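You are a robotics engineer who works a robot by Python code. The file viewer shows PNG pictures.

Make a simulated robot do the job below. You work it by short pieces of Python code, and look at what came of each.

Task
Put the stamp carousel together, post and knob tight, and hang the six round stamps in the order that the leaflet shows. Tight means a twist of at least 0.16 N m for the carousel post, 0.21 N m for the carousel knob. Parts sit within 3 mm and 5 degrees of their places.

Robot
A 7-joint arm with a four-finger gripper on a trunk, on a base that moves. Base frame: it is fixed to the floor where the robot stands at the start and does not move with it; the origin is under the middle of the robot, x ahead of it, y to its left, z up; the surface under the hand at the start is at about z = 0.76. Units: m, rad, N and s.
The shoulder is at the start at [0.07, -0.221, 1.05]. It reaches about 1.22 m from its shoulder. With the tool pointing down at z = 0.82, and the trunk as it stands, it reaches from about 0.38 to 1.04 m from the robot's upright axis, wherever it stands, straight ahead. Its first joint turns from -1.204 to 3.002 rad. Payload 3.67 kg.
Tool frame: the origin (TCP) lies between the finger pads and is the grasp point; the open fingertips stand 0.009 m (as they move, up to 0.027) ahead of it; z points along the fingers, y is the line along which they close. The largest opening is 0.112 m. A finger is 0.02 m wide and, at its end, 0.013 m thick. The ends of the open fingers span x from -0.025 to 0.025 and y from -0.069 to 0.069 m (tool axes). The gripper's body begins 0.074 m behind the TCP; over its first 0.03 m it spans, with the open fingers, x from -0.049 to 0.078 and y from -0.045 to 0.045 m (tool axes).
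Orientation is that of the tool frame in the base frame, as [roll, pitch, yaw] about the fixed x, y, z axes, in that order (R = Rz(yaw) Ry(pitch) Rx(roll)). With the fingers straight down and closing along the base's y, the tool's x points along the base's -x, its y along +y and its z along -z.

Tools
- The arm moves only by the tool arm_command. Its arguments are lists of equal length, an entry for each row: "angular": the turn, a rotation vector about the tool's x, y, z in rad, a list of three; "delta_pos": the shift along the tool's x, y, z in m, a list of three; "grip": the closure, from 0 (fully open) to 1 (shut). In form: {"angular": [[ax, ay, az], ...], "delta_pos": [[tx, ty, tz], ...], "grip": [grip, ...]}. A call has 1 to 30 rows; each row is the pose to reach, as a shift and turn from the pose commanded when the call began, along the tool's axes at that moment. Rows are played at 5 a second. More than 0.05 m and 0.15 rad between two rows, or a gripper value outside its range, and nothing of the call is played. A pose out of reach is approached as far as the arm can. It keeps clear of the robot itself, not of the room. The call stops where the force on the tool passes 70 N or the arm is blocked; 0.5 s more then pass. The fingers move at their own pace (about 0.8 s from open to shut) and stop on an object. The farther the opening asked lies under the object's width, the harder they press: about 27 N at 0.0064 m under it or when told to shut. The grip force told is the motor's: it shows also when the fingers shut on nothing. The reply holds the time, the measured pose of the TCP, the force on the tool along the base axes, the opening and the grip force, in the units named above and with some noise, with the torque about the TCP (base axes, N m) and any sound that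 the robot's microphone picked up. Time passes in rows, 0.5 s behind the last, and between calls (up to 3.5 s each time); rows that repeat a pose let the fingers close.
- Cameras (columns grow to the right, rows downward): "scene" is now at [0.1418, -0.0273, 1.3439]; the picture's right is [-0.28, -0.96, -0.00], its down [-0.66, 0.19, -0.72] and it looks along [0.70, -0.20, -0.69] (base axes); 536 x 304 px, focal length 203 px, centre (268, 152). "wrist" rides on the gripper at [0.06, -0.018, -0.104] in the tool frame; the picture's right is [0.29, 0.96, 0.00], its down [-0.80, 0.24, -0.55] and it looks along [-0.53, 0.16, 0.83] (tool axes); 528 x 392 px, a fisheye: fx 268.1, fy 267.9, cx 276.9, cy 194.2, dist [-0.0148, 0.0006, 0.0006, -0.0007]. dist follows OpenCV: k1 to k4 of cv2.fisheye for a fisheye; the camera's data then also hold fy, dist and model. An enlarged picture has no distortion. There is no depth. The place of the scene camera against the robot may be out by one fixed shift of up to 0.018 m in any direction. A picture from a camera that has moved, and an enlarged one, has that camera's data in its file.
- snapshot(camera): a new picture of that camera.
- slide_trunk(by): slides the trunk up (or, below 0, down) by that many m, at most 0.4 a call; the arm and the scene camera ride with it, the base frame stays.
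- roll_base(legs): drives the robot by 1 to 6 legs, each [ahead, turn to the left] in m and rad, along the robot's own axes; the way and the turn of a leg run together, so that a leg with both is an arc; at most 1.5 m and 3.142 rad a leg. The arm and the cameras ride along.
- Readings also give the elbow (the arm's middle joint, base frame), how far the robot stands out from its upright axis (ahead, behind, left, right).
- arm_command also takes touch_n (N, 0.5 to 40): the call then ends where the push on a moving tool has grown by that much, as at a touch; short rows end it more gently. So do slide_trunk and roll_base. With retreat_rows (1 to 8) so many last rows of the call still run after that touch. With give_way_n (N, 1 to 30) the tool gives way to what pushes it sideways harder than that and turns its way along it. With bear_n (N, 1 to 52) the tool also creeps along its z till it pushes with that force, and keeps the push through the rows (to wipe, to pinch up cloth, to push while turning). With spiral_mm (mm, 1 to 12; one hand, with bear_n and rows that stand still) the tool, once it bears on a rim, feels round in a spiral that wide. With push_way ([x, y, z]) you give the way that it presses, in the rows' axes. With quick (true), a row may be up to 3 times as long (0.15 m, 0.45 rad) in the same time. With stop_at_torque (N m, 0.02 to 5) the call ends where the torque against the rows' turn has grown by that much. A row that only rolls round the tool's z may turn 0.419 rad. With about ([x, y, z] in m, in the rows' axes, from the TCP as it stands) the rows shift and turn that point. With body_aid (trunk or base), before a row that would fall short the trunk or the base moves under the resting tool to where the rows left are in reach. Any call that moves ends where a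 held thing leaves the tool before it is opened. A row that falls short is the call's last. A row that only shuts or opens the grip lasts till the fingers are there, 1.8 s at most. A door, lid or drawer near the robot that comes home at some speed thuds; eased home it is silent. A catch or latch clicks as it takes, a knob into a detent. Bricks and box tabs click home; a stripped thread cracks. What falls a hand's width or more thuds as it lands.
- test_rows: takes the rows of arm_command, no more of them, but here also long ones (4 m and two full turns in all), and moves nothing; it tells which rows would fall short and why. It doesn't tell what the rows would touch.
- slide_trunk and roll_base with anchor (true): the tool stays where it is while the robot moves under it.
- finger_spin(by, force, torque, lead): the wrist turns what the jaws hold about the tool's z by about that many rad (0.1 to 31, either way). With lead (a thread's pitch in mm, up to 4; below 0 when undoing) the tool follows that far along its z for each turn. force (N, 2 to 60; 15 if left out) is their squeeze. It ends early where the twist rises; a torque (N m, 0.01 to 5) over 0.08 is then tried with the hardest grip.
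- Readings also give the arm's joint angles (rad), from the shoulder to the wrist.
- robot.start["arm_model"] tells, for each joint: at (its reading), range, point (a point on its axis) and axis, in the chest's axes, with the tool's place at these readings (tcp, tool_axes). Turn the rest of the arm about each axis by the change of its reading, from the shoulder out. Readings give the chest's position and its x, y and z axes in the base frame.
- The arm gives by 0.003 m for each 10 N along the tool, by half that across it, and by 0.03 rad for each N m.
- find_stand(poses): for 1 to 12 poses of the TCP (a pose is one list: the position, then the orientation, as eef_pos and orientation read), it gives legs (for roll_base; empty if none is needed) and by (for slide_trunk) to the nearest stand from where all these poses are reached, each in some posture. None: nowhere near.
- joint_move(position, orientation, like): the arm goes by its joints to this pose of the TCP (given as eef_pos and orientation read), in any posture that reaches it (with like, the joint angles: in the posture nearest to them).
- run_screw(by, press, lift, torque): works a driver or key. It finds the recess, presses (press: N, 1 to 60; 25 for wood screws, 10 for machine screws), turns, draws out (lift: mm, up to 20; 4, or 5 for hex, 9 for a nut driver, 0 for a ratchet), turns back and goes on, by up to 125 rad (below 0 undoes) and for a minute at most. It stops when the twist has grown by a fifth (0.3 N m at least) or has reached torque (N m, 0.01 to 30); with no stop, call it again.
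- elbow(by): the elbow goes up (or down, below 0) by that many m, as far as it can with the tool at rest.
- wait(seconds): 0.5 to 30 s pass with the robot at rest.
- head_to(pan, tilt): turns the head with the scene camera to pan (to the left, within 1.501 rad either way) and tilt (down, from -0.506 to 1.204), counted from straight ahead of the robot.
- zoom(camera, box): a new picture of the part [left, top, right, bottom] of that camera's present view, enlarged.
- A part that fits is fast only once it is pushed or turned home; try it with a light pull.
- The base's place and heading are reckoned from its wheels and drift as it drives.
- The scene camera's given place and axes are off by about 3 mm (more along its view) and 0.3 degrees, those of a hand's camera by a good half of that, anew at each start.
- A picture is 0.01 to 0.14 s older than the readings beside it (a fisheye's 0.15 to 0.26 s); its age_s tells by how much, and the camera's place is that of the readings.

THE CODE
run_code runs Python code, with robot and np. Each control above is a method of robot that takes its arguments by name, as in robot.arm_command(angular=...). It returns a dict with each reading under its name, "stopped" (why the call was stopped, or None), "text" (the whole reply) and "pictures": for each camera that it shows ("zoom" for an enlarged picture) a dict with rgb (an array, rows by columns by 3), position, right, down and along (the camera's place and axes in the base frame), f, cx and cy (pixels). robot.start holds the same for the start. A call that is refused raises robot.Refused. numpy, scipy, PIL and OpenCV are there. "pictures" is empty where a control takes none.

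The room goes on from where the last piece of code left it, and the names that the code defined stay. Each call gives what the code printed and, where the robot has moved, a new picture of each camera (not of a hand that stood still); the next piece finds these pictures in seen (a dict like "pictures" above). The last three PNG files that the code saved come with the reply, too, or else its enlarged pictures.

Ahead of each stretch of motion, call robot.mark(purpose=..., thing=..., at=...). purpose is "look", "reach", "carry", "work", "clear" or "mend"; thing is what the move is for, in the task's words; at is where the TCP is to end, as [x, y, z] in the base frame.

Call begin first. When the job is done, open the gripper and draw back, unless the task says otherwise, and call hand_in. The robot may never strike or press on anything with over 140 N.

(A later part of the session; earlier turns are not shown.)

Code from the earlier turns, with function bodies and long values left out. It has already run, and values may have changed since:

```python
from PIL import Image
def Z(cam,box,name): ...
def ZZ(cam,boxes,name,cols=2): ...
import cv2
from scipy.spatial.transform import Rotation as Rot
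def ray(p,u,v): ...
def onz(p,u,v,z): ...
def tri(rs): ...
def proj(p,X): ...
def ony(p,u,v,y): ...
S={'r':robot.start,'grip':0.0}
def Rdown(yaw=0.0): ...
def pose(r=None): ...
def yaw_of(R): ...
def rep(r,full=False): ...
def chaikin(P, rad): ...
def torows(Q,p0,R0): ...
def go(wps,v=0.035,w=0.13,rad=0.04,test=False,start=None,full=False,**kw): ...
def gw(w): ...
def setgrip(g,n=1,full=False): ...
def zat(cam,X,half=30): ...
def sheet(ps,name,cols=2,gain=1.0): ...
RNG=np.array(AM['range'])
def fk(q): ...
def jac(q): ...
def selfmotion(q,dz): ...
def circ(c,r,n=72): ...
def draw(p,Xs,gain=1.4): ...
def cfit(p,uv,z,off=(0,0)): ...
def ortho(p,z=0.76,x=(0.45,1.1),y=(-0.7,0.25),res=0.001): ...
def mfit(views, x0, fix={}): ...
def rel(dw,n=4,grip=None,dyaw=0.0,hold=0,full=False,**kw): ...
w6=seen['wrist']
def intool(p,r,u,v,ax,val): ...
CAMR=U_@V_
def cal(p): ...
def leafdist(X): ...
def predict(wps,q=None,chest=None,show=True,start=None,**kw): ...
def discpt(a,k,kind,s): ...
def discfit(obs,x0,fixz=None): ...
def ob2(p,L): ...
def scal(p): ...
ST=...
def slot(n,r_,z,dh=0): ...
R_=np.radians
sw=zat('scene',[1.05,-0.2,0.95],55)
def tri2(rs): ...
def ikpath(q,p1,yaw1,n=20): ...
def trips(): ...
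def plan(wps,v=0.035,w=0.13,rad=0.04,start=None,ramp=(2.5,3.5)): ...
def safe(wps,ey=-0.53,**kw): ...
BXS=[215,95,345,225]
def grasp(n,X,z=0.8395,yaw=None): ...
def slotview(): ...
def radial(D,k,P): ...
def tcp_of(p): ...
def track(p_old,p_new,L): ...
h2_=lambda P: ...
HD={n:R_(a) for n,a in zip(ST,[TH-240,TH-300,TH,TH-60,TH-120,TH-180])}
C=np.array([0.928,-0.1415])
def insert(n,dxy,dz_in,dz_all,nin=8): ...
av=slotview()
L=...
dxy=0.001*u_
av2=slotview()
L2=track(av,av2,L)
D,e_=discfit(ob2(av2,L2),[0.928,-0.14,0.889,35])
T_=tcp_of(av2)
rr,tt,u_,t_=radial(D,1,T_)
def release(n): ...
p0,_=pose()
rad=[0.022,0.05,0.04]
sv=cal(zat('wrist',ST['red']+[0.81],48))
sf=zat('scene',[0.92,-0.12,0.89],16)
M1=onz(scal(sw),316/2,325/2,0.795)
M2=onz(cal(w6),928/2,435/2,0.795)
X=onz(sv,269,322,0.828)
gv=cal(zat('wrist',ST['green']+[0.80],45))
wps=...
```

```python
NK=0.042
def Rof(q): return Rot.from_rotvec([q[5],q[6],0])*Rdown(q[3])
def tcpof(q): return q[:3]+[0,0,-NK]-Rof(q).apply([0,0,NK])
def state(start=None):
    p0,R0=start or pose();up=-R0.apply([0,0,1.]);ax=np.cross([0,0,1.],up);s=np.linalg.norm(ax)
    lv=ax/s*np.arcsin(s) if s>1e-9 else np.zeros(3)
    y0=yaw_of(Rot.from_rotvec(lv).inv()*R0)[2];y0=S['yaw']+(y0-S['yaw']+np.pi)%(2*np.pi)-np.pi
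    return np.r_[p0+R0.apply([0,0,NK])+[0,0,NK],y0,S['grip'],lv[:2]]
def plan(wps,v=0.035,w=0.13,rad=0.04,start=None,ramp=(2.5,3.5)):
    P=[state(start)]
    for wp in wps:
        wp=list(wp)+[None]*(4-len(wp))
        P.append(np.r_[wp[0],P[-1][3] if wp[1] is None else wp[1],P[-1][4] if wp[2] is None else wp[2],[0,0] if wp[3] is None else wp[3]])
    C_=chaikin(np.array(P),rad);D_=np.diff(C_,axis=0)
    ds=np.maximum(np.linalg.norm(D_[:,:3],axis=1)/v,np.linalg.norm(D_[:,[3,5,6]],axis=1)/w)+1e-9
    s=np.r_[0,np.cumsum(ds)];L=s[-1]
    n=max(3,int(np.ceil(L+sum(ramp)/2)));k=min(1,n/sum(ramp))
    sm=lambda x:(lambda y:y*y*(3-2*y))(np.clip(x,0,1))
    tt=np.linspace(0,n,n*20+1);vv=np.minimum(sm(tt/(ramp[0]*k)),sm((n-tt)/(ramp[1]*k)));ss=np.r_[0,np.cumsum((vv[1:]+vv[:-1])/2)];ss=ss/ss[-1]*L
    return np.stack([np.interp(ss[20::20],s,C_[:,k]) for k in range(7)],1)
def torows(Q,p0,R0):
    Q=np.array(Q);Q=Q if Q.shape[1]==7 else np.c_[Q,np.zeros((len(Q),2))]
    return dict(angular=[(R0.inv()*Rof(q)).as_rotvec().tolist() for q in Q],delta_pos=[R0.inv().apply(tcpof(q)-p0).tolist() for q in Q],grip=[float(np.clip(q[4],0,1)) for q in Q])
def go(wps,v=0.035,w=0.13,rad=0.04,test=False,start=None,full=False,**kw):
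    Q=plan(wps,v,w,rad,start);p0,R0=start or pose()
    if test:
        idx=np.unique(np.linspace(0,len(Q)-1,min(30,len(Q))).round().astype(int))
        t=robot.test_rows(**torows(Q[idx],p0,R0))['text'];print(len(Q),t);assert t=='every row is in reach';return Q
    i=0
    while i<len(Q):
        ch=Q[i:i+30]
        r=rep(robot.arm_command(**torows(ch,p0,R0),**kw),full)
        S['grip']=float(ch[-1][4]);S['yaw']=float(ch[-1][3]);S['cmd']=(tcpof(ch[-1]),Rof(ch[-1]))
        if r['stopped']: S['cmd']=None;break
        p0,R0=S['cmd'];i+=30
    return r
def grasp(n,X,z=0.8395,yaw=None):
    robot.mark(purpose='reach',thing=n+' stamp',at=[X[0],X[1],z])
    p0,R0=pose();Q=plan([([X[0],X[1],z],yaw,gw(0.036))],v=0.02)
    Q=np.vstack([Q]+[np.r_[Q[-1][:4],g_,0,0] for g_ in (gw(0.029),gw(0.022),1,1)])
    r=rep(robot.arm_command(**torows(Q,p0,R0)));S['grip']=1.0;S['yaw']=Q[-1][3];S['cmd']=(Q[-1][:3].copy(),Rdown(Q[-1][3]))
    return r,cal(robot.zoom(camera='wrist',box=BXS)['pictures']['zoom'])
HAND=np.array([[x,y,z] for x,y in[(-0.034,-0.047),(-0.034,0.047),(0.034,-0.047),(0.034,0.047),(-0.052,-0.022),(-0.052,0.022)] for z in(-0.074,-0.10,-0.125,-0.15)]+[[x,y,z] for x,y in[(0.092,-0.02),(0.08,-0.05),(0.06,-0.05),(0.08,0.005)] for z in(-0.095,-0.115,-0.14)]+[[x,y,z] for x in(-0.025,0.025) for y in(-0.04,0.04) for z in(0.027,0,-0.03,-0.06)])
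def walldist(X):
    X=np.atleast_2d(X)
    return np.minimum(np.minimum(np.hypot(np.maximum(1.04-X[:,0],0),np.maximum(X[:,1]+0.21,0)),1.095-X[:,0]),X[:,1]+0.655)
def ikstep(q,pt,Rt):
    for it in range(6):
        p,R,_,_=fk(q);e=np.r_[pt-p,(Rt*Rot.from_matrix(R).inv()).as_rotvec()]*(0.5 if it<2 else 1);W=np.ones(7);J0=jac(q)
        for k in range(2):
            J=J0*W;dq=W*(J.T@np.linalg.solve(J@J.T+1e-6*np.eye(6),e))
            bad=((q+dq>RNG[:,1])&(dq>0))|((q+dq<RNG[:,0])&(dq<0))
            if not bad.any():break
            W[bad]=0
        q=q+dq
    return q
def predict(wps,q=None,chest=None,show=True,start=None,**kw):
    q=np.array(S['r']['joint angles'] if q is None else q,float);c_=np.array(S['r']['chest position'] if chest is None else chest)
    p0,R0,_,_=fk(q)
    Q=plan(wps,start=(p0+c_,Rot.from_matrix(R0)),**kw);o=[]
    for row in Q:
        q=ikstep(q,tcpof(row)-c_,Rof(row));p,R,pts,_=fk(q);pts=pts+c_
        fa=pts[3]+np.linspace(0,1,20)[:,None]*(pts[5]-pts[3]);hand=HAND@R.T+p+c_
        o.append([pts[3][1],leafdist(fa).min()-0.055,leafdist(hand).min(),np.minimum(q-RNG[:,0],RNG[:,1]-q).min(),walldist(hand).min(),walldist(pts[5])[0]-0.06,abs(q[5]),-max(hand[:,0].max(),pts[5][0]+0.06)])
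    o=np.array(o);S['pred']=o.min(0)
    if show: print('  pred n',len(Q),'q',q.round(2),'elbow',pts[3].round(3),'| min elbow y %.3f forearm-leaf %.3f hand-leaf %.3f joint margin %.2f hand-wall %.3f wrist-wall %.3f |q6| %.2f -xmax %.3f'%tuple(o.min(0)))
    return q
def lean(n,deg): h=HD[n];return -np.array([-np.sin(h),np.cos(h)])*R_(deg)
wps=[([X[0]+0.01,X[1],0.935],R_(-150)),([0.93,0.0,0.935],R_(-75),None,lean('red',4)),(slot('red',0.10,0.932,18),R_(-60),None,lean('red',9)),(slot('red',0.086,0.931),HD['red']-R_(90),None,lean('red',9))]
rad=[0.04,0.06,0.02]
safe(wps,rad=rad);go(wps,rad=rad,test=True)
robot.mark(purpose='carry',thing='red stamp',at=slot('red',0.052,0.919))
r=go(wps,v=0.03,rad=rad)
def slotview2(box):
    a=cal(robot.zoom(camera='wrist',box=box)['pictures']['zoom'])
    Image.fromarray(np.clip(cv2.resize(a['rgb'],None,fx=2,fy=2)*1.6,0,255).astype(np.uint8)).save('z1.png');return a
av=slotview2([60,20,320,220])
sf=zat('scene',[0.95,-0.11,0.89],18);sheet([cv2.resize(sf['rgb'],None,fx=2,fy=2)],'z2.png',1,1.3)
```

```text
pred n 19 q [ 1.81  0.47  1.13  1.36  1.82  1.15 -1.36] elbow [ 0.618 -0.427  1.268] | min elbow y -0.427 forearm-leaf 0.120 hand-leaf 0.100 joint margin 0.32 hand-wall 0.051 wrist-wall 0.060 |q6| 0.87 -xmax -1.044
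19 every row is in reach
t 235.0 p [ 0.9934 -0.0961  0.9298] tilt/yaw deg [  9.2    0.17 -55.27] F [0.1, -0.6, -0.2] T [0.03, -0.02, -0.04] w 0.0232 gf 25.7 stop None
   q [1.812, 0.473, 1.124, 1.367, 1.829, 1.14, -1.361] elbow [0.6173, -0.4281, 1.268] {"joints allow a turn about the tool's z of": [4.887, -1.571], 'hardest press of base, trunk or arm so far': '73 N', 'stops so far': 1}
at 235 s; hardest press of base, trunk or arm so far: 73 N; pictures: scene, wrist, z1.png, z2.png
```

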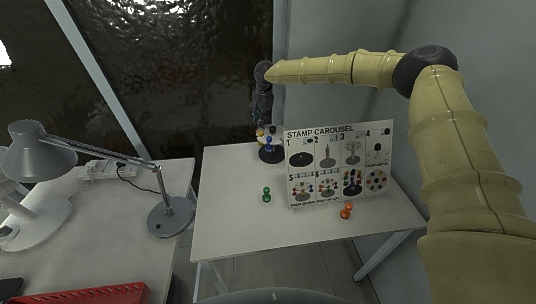

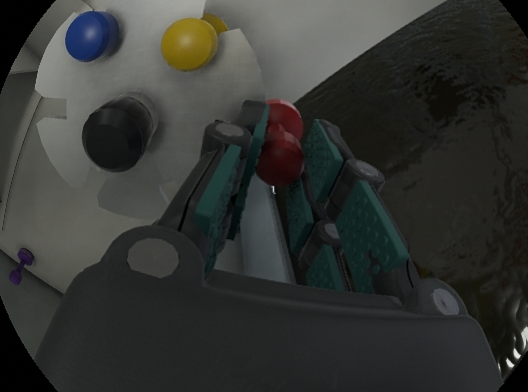

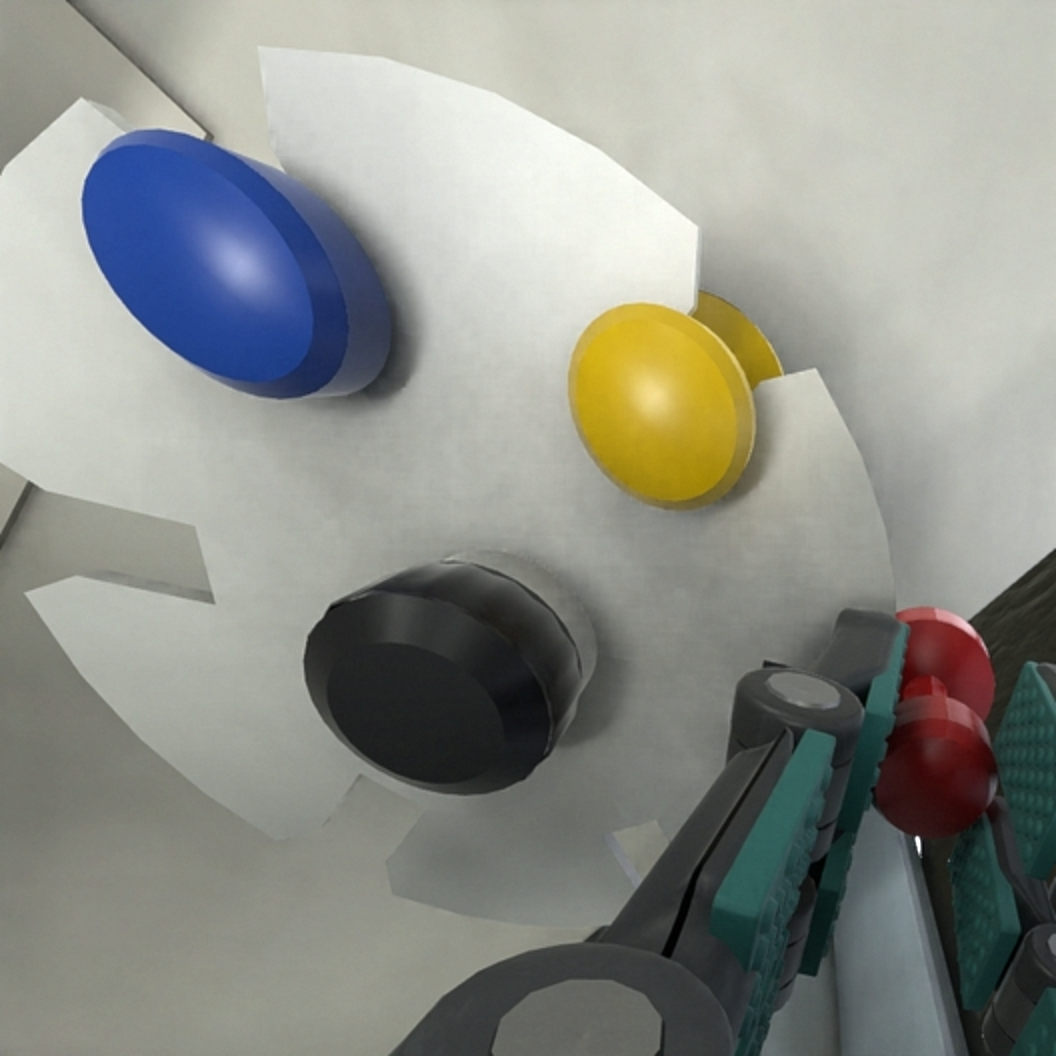

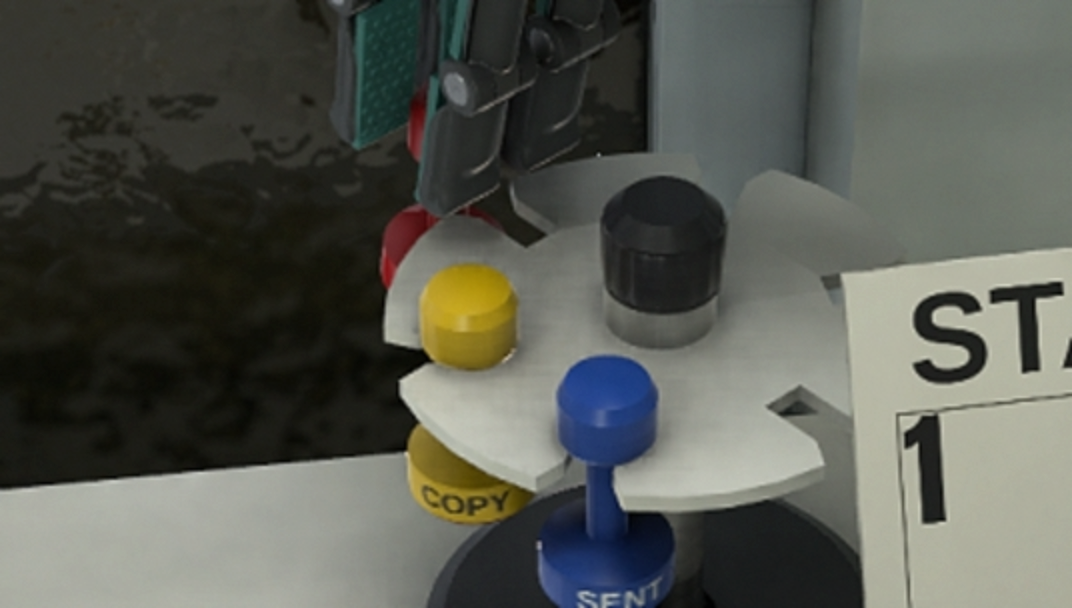

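```python
L=[(1,'o',1,696,226),(1,'o',-1,815,368),(2,'o',-1,258,46),(2,'o',1,81,98),(3,'i',-1,196,526),(3,'i',1,215,604),(3,'o',1,25,593),(0,'i',1,763,660),(4,'i',-1,359,775),(4,'o',1,391,893),(5,'i',-1,604,833),(5,'i',1,656,819)]
D,e_=discfit(ob2(av,L),[0.928,-0.14,0.889,35]);print(D,e_)
def toolR(p): return np.stack([p['right'],p['down'],p['along']],1)@CAMR.T
T_=tcp_of(av);N_=T_+pose()[1].apply([0,0,NK]);print('neck nominal',N_,radial(D,0,N_)[:2],'by reading',state()[:3],radial(D,0,state()[:3])[:2])
X=onz(av,657/2,410/2,D[2]+0.018);print('yellow',radial(D,1,X)[:2]);X=onz(av,200/2,265/2,D[2]+0.018);print('blue',radial(D,2,X)[:2])
hv2=cal(robot.zoom(camera='wrist',box=BXS)['pictures']['zoom']);pu3=cal(zat('wrist',ST['purple']+[0.79],22))
Rm=pose()[1]
def ring(z,r_): return T_+Rm.apply(circ([0,0,z],r_))
sheet([draw(hv2,[ring(0.013,0.011),ring(0.066,0.0177)],1.8),np.clip(pu3['rgb']*1.8,0,255)],'z1.png',2)
```

```text
[ 0.9286 -0.1401  0.8906 34.4774] 1.2
neck nominal [ 0.9985 -0.0933  0.8895] (np.float64(0.08414804936660515), np.float64(-0.0009671284899036867)) by reading [ 0.9988 -0.0922  0.9303] (np.float64(0.08507099380873456), np.float64(-0.00027876601136115535))
yellow (np.float64(0.052208065603269495), np.float64(0.0006084308659489513))
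blue (np.float64(0.05251348761207918), np.float64(0.0008267360807219818))
at 235 s; hardest press of base, trunk or arm so far: 73 N; pictures: z1.png
```

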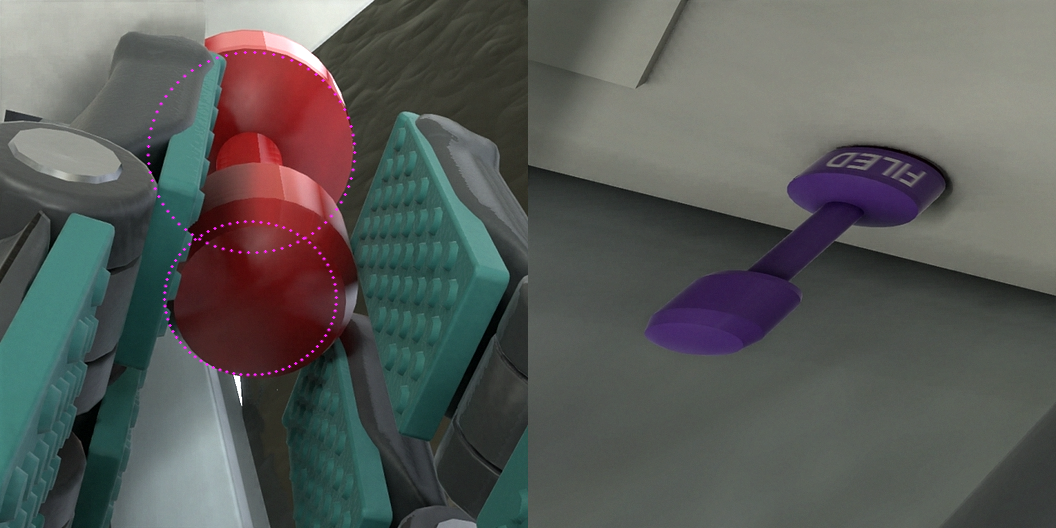

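```python
print('purple',onz(pu3,695-528,337,0.828),onz(pu3,853-528,196,0.775))
def insert2(n,k,N_,yaw,lean0=None,r_end=0.0525,z_end=0.917):
    rr,tt,u_,t_=radial(D,k,N_);s0_=state(S['cmd']);dxy=-(rr-r_end)*u_-tt*t_
    Q=[]
    for s in list(np.linspace(0,0.95,9)[1:]):
        Q.append(np.r_[s0_[:2]-(rr-r_end)*u_*s-tt*t_*min(1,3*s),s0_[2]+(0.926-s0_[2])*s*s,yaw,1,s0_[5:]*(1-s/0.95)])
    for z in np.linspace(0.925,z_end,5): Q.append(np.r_[s0_[:2]+dxy,z,yaw,1,0,0])
    robot.mark(purpose='carry',thing=n+' stamp',at=slot(n,0.052,0.919))
    return rep(robot.arm_command(**torows(Q,*S['cmd']),touch_n=3))
r=insert2('red',0,(N_+state()[:3])/2,HD['red']-R_(90))
av=slotview2([90,20,330,240])
sf=zat('scene',[0.95,-0.11,0.89],18);sheet([cv2.resize(sf['rgb'],None,fx=2,fy=2)],'z2.png',1,1.3)
```

```text
purple [ 0.887  -0.5852  0.828 ] [ 0.8863 -0.5805  0.775 ]
t 238.2 p [ 0.9718 -0.1107  0.9195] tilt/yaw deg [  0.15   0.29 -55.21] F [-0.5, 0.3, 0.4] T [0.02, 0.02, 0.02] w 0.0232 gf 25.7 stop stopped in row 13: the force on the tool changed by as much as was asked; the commanded pose now lies on the row's line, as far along as the tool got
   q [1.812, 0.447, 1.1, 1.335, 1.883, 1.274, -1.388] elbow [0.6227, -0.4176, 1.2692] {"joints allow a turn about the tool's z of": [4.887, -1.571], 'hardest press of base, trunk or arm so far': '73 N', 'stops so far': 1, 'stopped in row 13': "the force on the tool changed by as much as was asked; the commanded pose now lies on the row's line, as far along as the tool got"}
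at 238 s; hardest press of base, trunk or arm so far: 73 N; pictures: scene, wrist, z1.png, z2.png
```

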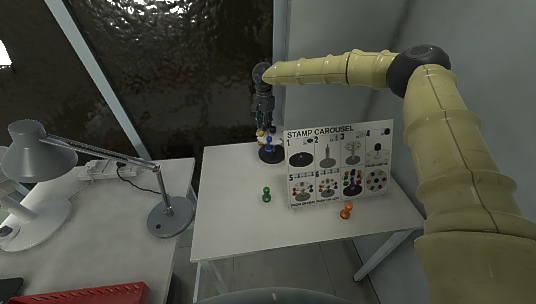

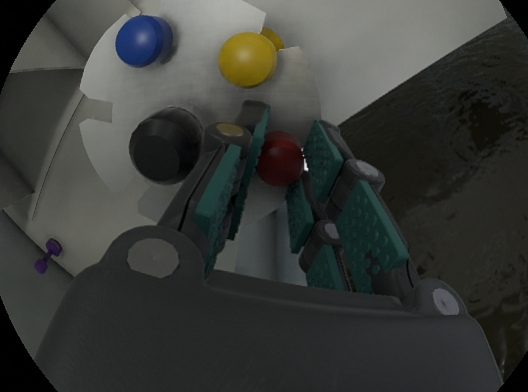

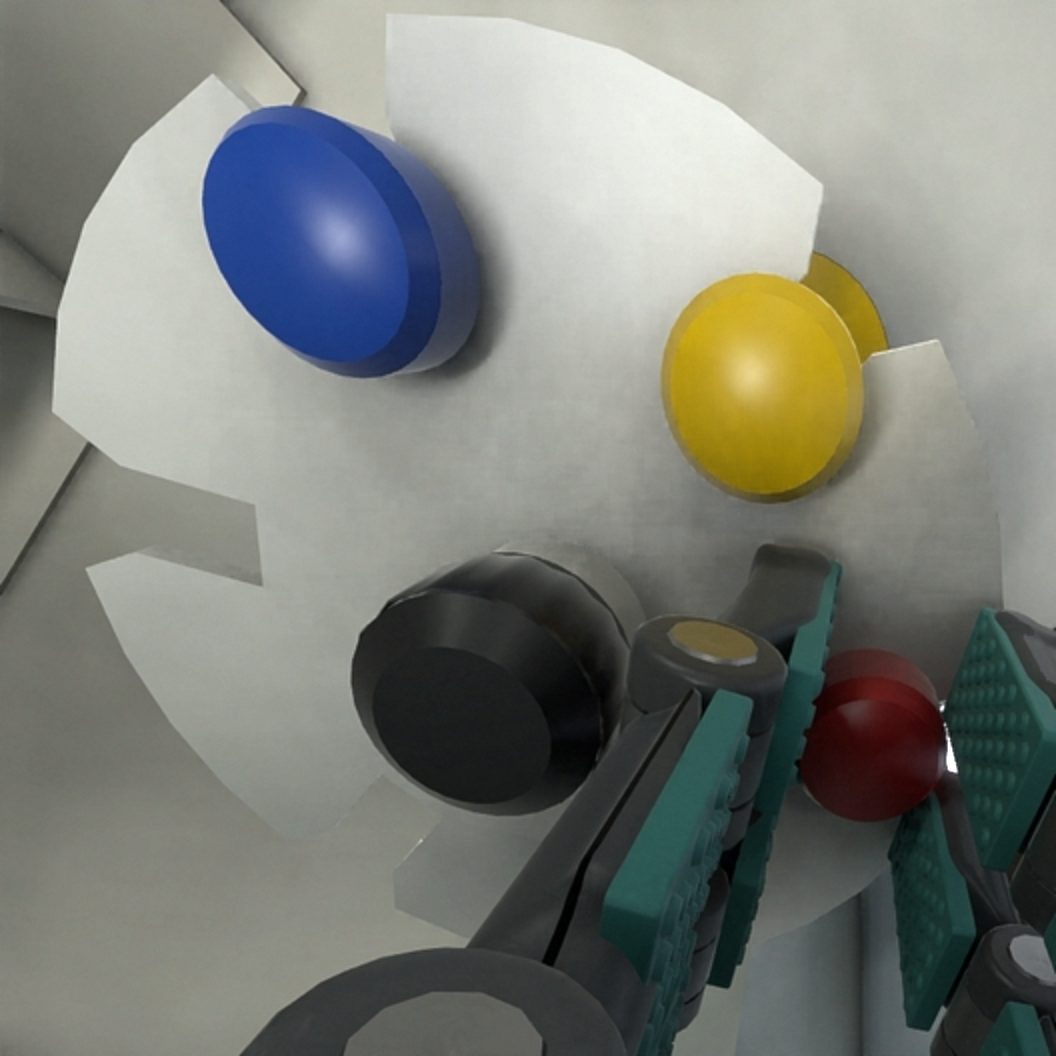

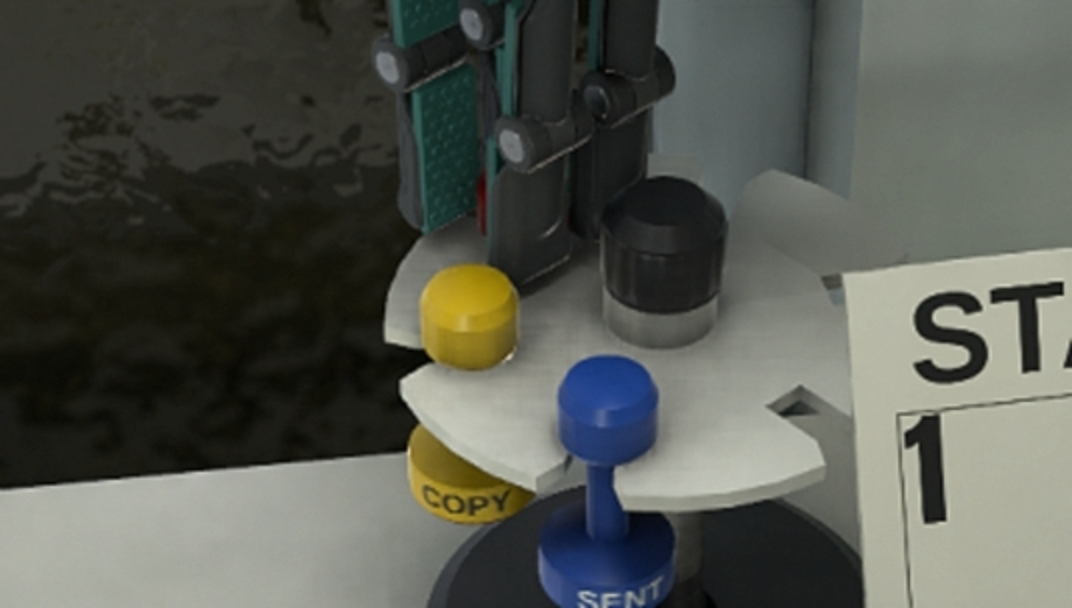

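```python
L=[(1,'o',1,821,184),(1,'o',-1,937,341),(2,'o',-1,386,15),(2,'o',1,212,74),(3,'i',-1,255,504),(3,'i',1,263,587),(3,'o',1,87,568),(3,'o',-1,52,411),(4,'o',1,395,908)]
D,e_=discfit(ob2(av,L),[0.928,-0.14,0.889,35]);T_=tcp_of(av);rr,tt,u_,t_=radial(D,0,T_);print(D,e_,rr,tt,T_[2]-D[2])
assert 0.05<rr<0.0538
r=release('red');p0,_=pose()
r=go([([p0[0],p0[1],0.985],None),([0.945,-0.14,0.995],R_(-70))],v=0.028,rad=0.02)
av=slotview2([130,10,350,210])
ST['purple']=[0.888,-0.582]
for up in (0.1,0.14,0.17):
  for yw in (-90,-180):
    q=selfmotion(S['r']['joint angles'],up);print(up,yw,q.round(2),(fk(q)[2][3]+S['r']['chest position']).round(3))
    predict([([0.905,-0.25,0.99],R_((yw-70)/2-10)),([0.89,-0.5,0.97],R_(yw)),(ST['purple']+[0.94],R_(yw)),(ST['purple']+[0.84],None)],q=q)
```

```text
[ 0.929  -0.14    0.8883 34.5157] 0.8 0.05264872163433295 -4.582496990648685e-06 0.03014967980826555
t 239.0 p [ 0.9721 -0.1098  0.9198] tilt/yaw deg [  0.15   0.29 -55.21] F [-0.1, -0.9, 0.5] T [0.01, -0.02, 0.02] w 0.0309 gf 0.1 stop None
   q [1.812, 0.447, 1.1, 1.337, 1.881, 1.272, -1.386] elbow [0.6245, -0.4137, 1.2681] {'mean force': [0.1, 0.02, 0.3], "joints allow a turn about the tool's z of": [4.887, -1.571], 'hardest press of base, trunk or arm so far': '73 N', 'stops so far': 1}
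t 240.8 p [ 0.9451 -0.1391  0.9935] tilt/yaw deg [  0.09  -0.63 -69.76] F [1.0, -0.4, -0.8] T [-0.02, -0.01, -0.02] w 0.0309 gf 0.0 stop None
   q [1.93, 0.52, 1.086, 1.443, 1.916, 1.33, -1.115] elbow [0.5938, -0.4528, 1.3195] {"joints allow a turn about the tool's z of": [4.538, -1.92], 'hardest press of base, trunk or arm so far': '73 N', 'stops so far': 1}
0.1 -90 [ 2.15  0.35  0.67  1.44  2.27  1.09 -1.27] [ 0.579 -0.379  1.419]
  pred n 19 q [ 2.08  0.84  0.41  1.34  2.18  0.97 -1.46] elbow [ 0.48  -0.597  1.316] | min elbow y -0.600 forearm-leaf 0.032 hand-leaf 0.060 joint margin 0.59 hand-wall 0.021 wrist-wall 0.013 |q6| 0.97 -xmax -1.002
0.1 -180 [ 2.15  0.35  0.67  1.44  2.27  1.09 -1.27] [ 0.579 -0.379  1.419]
  pred n 24 q [ 2.14  0.65  0.11  1.34  2.54  0.82 -0.08] elbow [ 0.518 -0.533  1.366] | min elbow y -0.533 forearm-leaf 0.042 hand-leaf 0.058 joint margin 0.31 hand-wall 0.026 wrist-wall 0.013 |q6| 0.82 -xmax -1.003
0.14 -90 [ 2.23  0.23  0.47  1.44  2.51  0.98 -1.4 ] [ 0.571 -0.324  1.459]
  pred n 19 q [ 2.13  0.71  0.19  1.34  2.42  0.86 -1.58] elbow [ 0.506 -0.554  1.353] | min elbow y -0.554 forearm-leaf 0.039 hand-leaf 0.060 joint margin 0.33 hand-wall 0.021 wrist-wall 0.013 |q6| 0.86 -xmax -1.002
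0.14 -180 [ 2.23  0.23  0.47  1.44  2.51  0.98 -1.4 ] [ 0.571 -0.324  1.459]
  pred n 24 q [ 2.15  0.51 -0.08  1.34  2.85  0.76 -0.27] elbow [ 0.548 -0.478  1.386] | min elbow y -0.478 forearm-leaf 0.045 hand-leaf 0.058 joint margin 0.00 hand-wall 0.026 wrist-wall 0.013 |q6| 0.76 -xmax -1.003
0.17 -90 [ 2.29  0.07  0.25  1.44  2.83  0.89 -1.6 ] [ 0.562 -0.248  1.488]
  pred n 19 q [ 2.15  0.56 -0.02  1.34  2.74  0.77 -1.77] elbow [ 0.538 -0.497  1.381] | min elbow y -0.497 forearm-leaf 0.044 hand-leaf 0.060 joint margin 0.00 hand-wall 0.021 wrist-wall 0.013 |q6| 0.77 -xmax -1.002
0.17 -180 [ 2.29  0.07  0.25  1.44  2.83  0.89 -1.6 ] [ 0.562 -0.248  1.488]
  pred n 24 q [ 2.15  0.51 -0.08  1.34  2.85  0.76 -0.27] elbow [ 0.548 -0.478  1.386] | min elbow y -0.478 forearm-leaf 0.045 hand-leaf 0.058 joint margin 0.00 hand-wall 0.026 wrist-wall 0.013 |q6| 0.76 -xmax -1.003
at 241 s; hardest press of base, trunk or arm so far: 73 N; pictures: scene, wrist, z1.png
```

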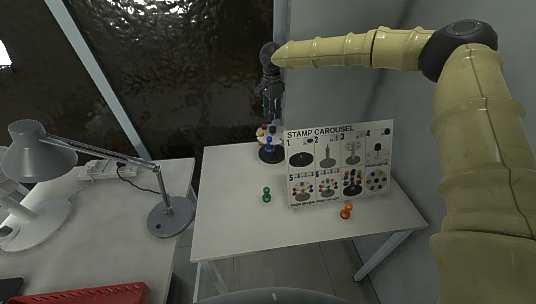

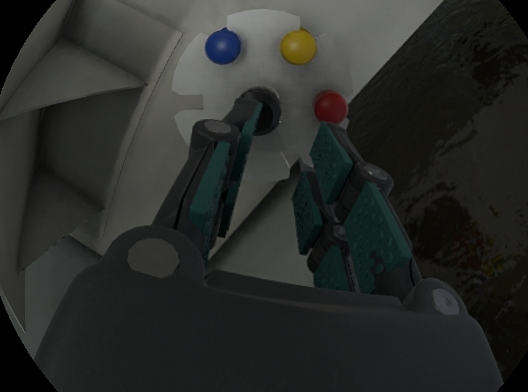

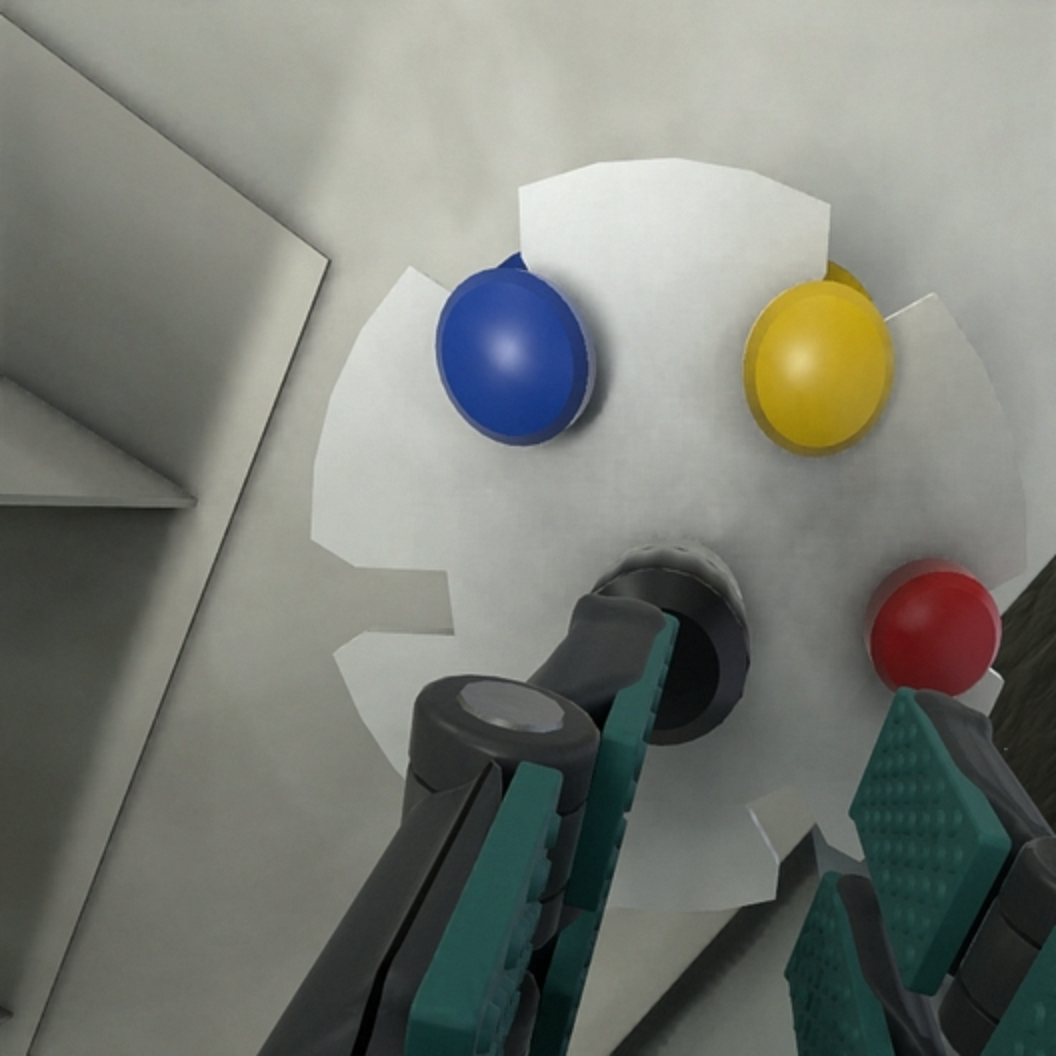

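```python
L=[(1,'o',1,830,205),(1,'o',-1,931,294),(2,'o',-1,518,187),(2,'o',1,409,266),(3,'i',-1,447,571),(3,'i',1,454,635),(3,'o',1,333,655),(3,'o',-1,311,540),(5,'i',-1,747,806),(5,'o',-1,775,900)]
D,e_=discfit(ob2(av,L),[0.928,-0.14,0.889,35]);print(D,e_)
for n,k,u,v in [('red',0,934,639),('yellow',1,820,371),('blue',2,508,357)]: print(n,radial(D,k,onz(av,(u-.5)/2,(v-.5)/2,D[2]+0.018))[:2])
robot.mark(purpose='reach',thing='purple stamp',at=ST['purple']+[0.84])
r=rep(robot.elbow(by=0.165))
LW=np.array([-R_(2.5),0])
wps=[([0.905,-0.25,0.99],R_(-85)),([0.89,-0.5,0.96],R_(-95),None,LW),(ST['purple']+[0.92],None,None,LW),(ST['purple']+[0.84],None,None,LW)]
q=predict(wps);print('wrist',fk(q)[2][5]+r['chest position'])
```

```text
[ 0.9288 -0.1405  0.8888 34.4715] 1.8
red (np.float64(0.0519547861880318), np.float64(0.0019135552470849503))
yellow (np.float64(0.05211698642477074), np.float64(0.0004741291203242899))
blue (np.float64(0.05249368121578948), np.float64(0.00047235266306254844))
t 242.8 p [ 0.9447 -0.1395  0.9936] tilt/yaw deg [  0.03  -0.4  -69.76] F [0.7, -0.2, -0.9] T [0.03, 0.02, 0.01] w 0.0309 gf 0.1 stop None
   q [2.274, 0.14, 0.342, 1.442, 2.693, 0.925, -1.517] elbow [0.5657, -0.2801, 1.4785] {'hardest press of base, trunk or arm so far': '73 N', 'stops so far': 1}
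  pred n 19 q [ 2.15  0.57  0.02  1.36  2.62  0.77 -1.59] elbow [ 0.534 -0.502  1.38 ] | min elbow y -0.502 forearm-leaf 0.044 hand-leaf 0.062 joint margin 0.15 hand-wall 0.024 wrist-wall 0.025 |q6| 0.77 -xmax -1.001
wrist [ 0.888  -0.5705  1.0612]
at 243 s; hardest press of base, trunk or arm so far: 73 N; pictures: scene, wrist
```

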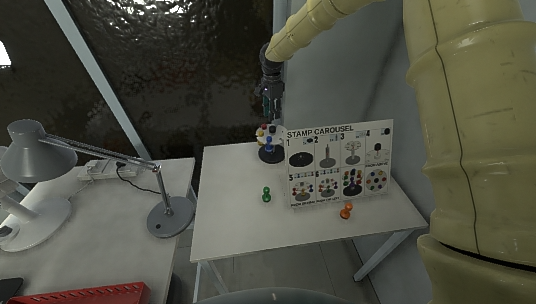

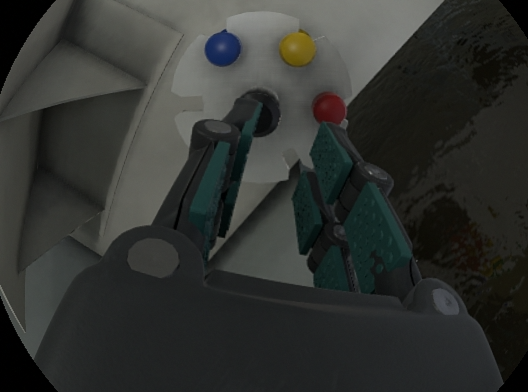

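```python
wps=[([0.905,-0.25,0.99],R_(-85)),([0.89,-0.49,0.945],R_(-95),gw(0.044),LW)]
safe(wps);go(wps,test=True)
robot.mark(purpose='reach',thing='purple stamp',at=ST['purple']+[0.84])
r=go(wps,v=0.03);print(r['stands out'])
sv=cal(zat('wrist',ST['purple']+[0.80],45));sheet([sv],'z1.png',1,1.8)
sf=zat('scene',[0.85,-0.52,1.1],45);sheet([cv2.resize(sf['rgb'],None,fx=2,fy=2)],'z2.png',1,1.5)
```

```text
pred n 14 q [ 2.33  0.46  0.01  1.49  2.65  0.83 -1.48] elbow [ 0.513 -0.451  1.464] | min elbow y -0.451 forearm-leaf 0.123 hand-leaf 0.063 joint margin 0.15 hand-wall 0.057 wrist-wall 0.055 |q6| 0.83 -xmax -1.001
14 every row is in reach
t 246.5 p [ 0.8887 -0.4886  0.9447] tilt/yaw deg [ -0.03  -2.52 -95.2 ] F [0.4, -0.5, -0.1] T [-0.01, -0.02, 0.01] w 0.0449 gf 0.0 stop None
   q [2.313, 0.614, 0.201, 1.497, 2.363, 0.935, -1.295] elbow [0.4931, -0.5152, 1.4306] {"joints allow a turn about the tool's z of": [4.538, -1.92], 'hardest press of base, trunk or arm so far': '73 N', 'stops so far': 1}
[0.871, 0.28, 0.3, 0.602]
at 247 s; hardest press of base, trunk or arm so far: 73 N; pictures: scene, wrist, z1.png, z2.png
```

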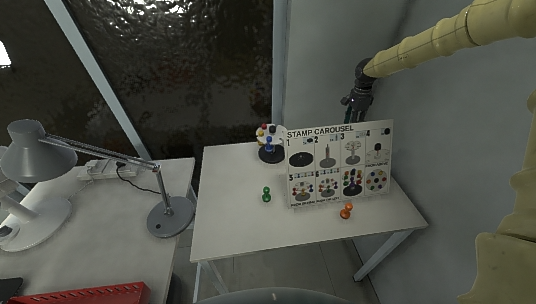

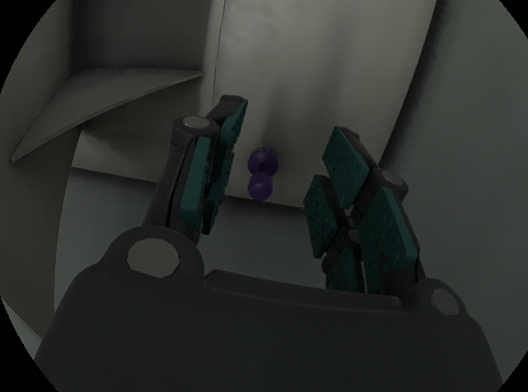

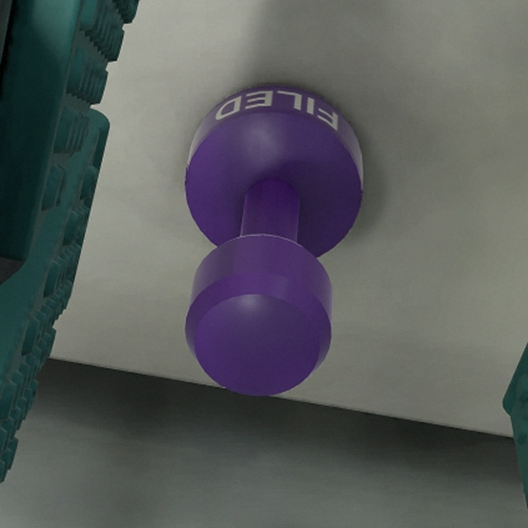

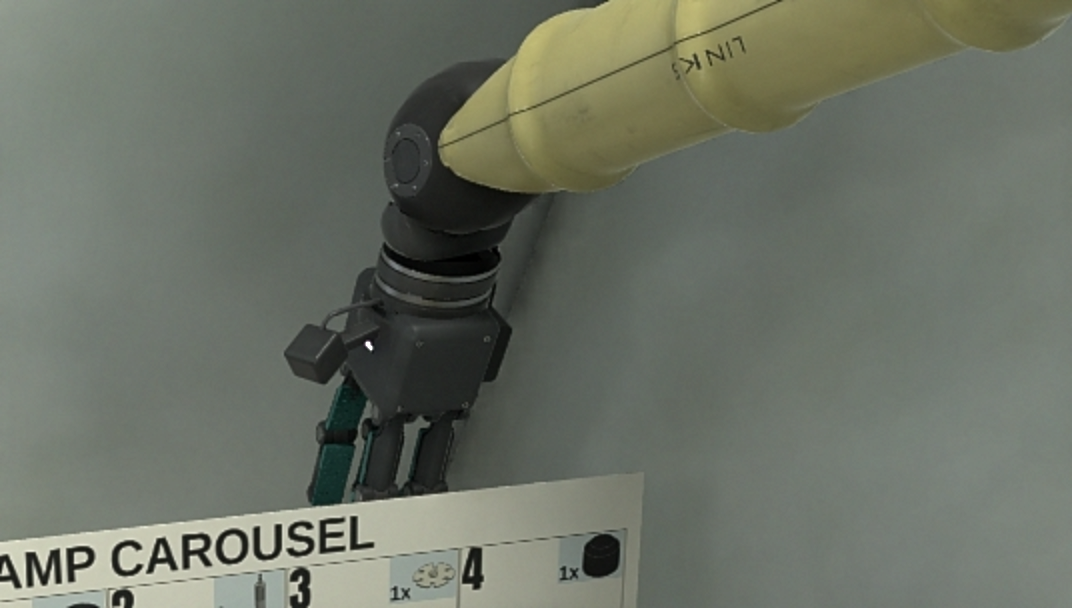

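```python
X=onz(sv,257,345,0.828);print(X,cfit(sv,[(186,185),(275,112),(362,195),(215,245),(322,257)],0.775),'table edge',onz(sv,450,428,0.762))
ST['purple']=[X[0],X[1]]
robot.mark(purpose='reach',thing='purple stamp',at=ST['purple']+[0.84])
r=rep(robot.elbow(by=0.035))
wps=[(ST['purple']+[0.905],None,None,LW),(ST['purple']+[0.875],None,None,LW)]
q=predict(wps)
for dz in (-0.02,-0.035,-0.05): q2=selfmotion(q,dz);print(q2[4],fk(q2)[2][3]+r['chest position'])
assert S['pred'][0]>-0.52
r=go(wps,v=0.025,rad=0.025);print(r['stands out'])
sv=cal(zat('wrist',ST['purple']+[0.81],48));sheet([sv],'z1.png',1,2.0)
sf=zat('scene',[0.85,-0.56,1.08],35);sheet([cv2.resize(sf['rgb'],None,fx=2,fy=2)],'z2.png',1,1.5)
```

```text
[ 0.8883 -0.5817  0.828 ] (array([ 0.8883, -0.5814]), np.float64(0.01807), np.float64(0.00017)) table edge [ 0.9409 -0.6438  0.762 ]
t 247.8 p [ 0.8884 -0.489   0.9449] tilt/yaw deg [ -0.03  -2.52 -95.2 ] F [-0.2, 0.5, -1.1] T [0.06, 0.02, 0.02] w 0.0449 gf 0.0 stop None
   q [2.332, 0.454, 0.003, 1.497, 2.655, 0.833, -1.477] elbow [0.5138, -0.4451, 1.4654] {'hardest press of base, trunk or arm so far': '73 N', 'stops so far': 1}
  pred n 7 q [ 2.21  0.56 -0.    1.37  2.63  0.81 -1.59] elbow [ 0.524 -0.499  1.402] | min elbow y -0.499 forearm-leaf 0.069 hand-leaf 0.060 joint margin 0.21 hand-wall 0.025 wrist-wall 0.025 |q6| 0.81 -xmax -0.948
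2.414592434116103 [ 0.5024 -0.5403  1.3824]
2.3076759619083824 [ 0.4913 -0.5608  1.3684]
2.209007886248487 [ 0.4808 -0.5796  1.3524]
t 249.9 p [ 0.8886 -0.579   0.8732] tilt/yaw deg [  0.44  -2.18 -95.2 ] F [0.2, 0.3, -0.6] T [0.0, -0.02, -0.04] w 0.0449 gf 0.1 stop None
   q [2.203, 0.66, 0.124, 1.374, 2.443, 0.857, -1.477] elbow [0.5025, -0.5359, 1.3845] {"joints allow a turn about the tool's z of": [4.712, -1.745], 'hardest press of base, trunk or arm so far': '73 N', 'stops so far': 1}
[0.863, 0.28, 0.3, 0.64]
at 250 s; hardest press of base, trunk or arm so far: 73 N; pictures: scene, wrist, z1.png, z2.png
```

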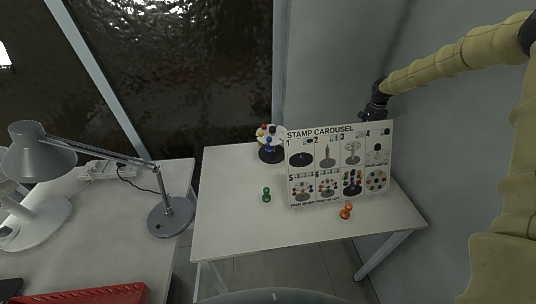

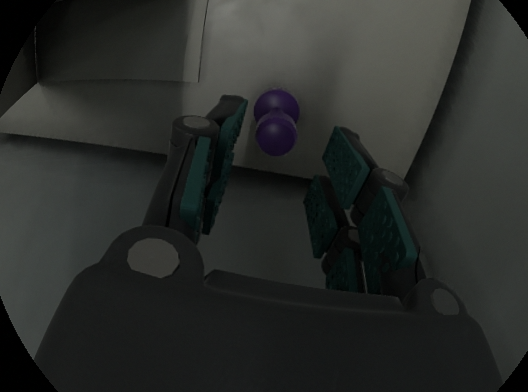

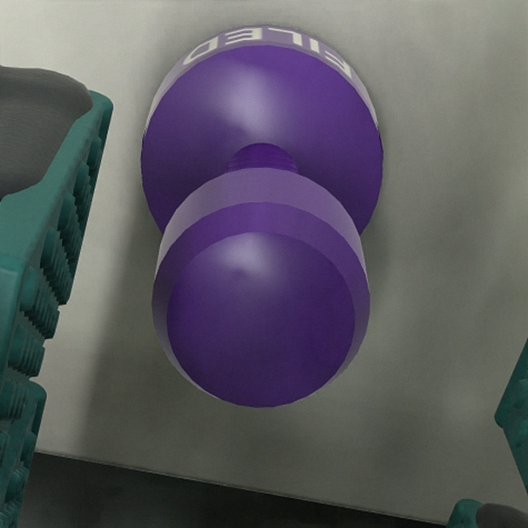

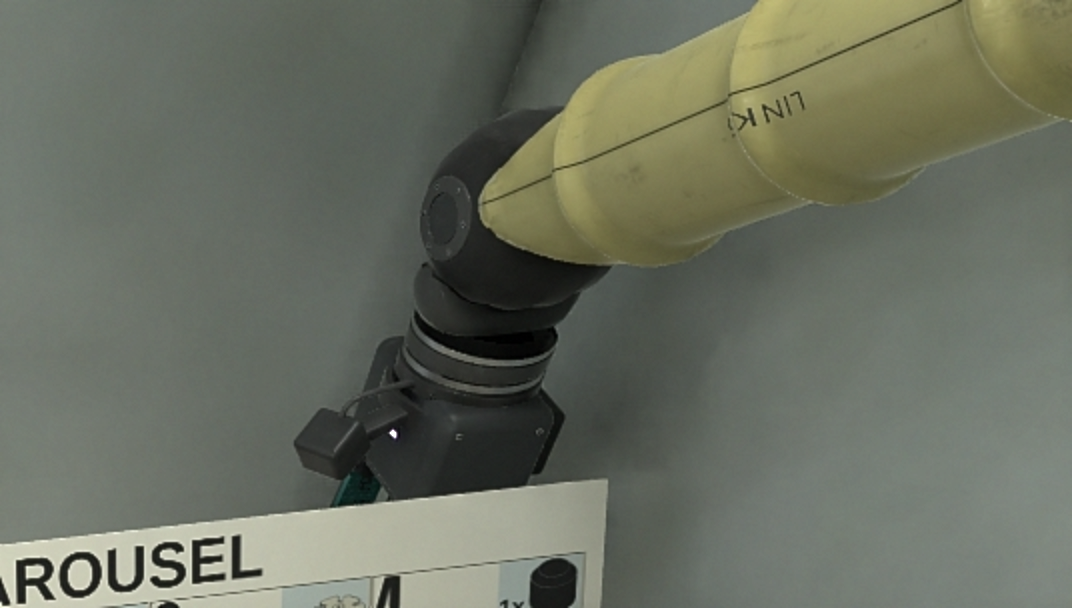

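```python
X=onz(sv,261,320,0.828);print(X);assert np.linalg.norm(X[:2]-ST['purple'])<0.004
def grasp(n,X,z=0.8395,yaw=None,ln=None):
    robot.mark(purpose='reach',thing=n+' stamp',at=[X[0],X[1],z])
    p0,R0=pose();Q=plan([([X[0],X[1],z],yaw,gw(0.036),ln)],v=0.02)
    Q=np.vstack([Q]+[np.r_[Q[-1][:4],g_,Q[-1][5:]] for g_ in (gw(0.029),gw(0.022),1,1)])
    r=rep(robot.arm_command(**torows(Q,p0,R0)));S['grip']=1.0;S['yaw']=Q[-1][3];S['cmd']=(tcpof(Q[-1]),Rof(Q[-1]))
    return r,cal(robot.zoom(camera='wrist',box=BXS)['pictures']['zoom'])
rgs,hv=grasp('purple',X+[0,-0.001,0],ln=LW)
sheet([hv],'z1.png',1,2.2)
HD['purple']=R_(34.5-60)
LP=lean('purple',13)
wps=[([X[0],X[1]+0.015,0.90],None,None,LW),([0.905,-0.38,0.932],R_(-85),None,LP*0.2),(slot('purple',0.12,0.932,-55),R_(-45),None,LP*0.7),(slot('purple',0.093,0.932,-25),R_(-30),None,LP),(slot('purple',0.085,0.931),HD['purple'],None,LP)]
rad=[0.03,0.05,0.03,0.02]
q=predict(wps,rad=rad,v=0.028);Q=go(wps,rad=rad,v=0.028,test=True);print(np.hypot(*(Q[:,:2]-C).T).round(3))
```

```text
[ 0.8877 -0.5809  0.828 ]
t 252.1 p [ 0.8874 -0.5799  0.8399] tilt/yaw deg [  0.15  -2.86 -95.2 ] F [-0.3, -1.9, 0.3] T [-0.05, 0.04, 0.01] w 0.0236 gf 26.9 stop None
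   q [2.147, 0.66, 0.136, 1.361, 2.423, 0.827, -1.463] elbow [0.514, -0.5348, 1.3701] {'mean force': [0.02, -0.15, 0.29], "joints allow a turn about the tool's z of": [4.712, -1.745], 'hardest press of base, trunk or arm so far': '73 N', 'stops so far': 1}
  pred n 21 q [ 2.13  0.26  0.49  1.43  2.18  0.81 -1.99] elbow [ 0.597 -0.337  1.414] | min elbow y -0.535 forearm-leaf 0.045 hand-leaf 0.055 joint margin 0.43 hand-wall 0.021 wrist-wall 0.026 |q6| 0.77 -xmax -1.041
21 every row is in reach
[0.441 0.437 0.428 0.408 0.381 0.354 0.328 0.301 0.274 0.247 0.221 0.196 0.174 0.153 0.132 0.113 0.099 0.09  0.086 0.085 0.085]
at 252 s; hardest press of base, trunk or arm so far: 73 N; pictures: scene, wrist, z1.png
```

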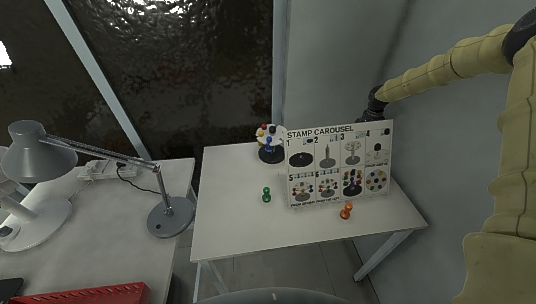

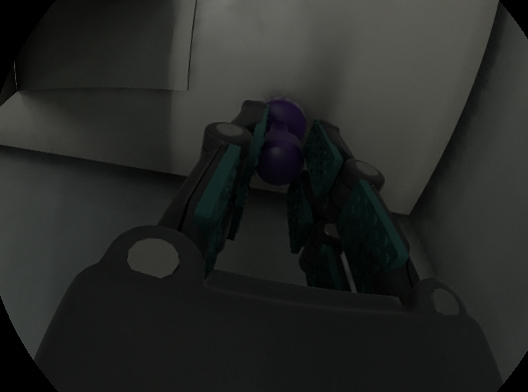

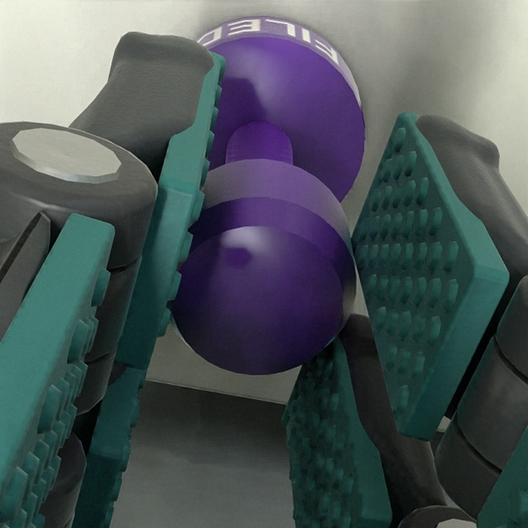

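```python
robot.mark(purpose='carry',thing='purple stamp',at=slot('purple',0.052,0.919))
r=go(wps,rad=rad,v=0.028,start=S['cmd'])
av=slotview();hv2=cal(robot.zoom(camera='wrist',box=BXS)['pictures']['zoom'])
T_=tcp_of(av);Rm=pose()[1]
sheet([draw(hv2,[ring(0.013,0.011),ring(0.066,0.0177)],2.2)],'z3.png',1)
sf=zat('scene',[0.97,-0.16,0.93],24);sheet([cv2.resize(sf['rgb'],None,fx=2,fy=2)],'z2.png',1,1.3)
```

```text
t 256.6 p [ 0.9968 -0.1739  0.9299] tilt/yaw deg [ -0.03 -13.12 -25.53] F [-0.7, -1.0, 0.1] T [0.02, 0.01, -0.01] w 0.0236 gf 26.7 stop None
   q [2.135, 0.255, 0.482, 1.426, 2.182, 0.81, -1.988] elbow [0.5986, -0.3345, 1.4173] {"joints allow a turn about the tool's z of": [5.411, -1.047], 'hardest press of base, trunk or arm so far': '73 N', 'stops so far': 1}
at 257 s; hardest press of base, trunk or arm so far: 73 N; pictures: scene, wrist, z1.png, z3.png, z2.png
```

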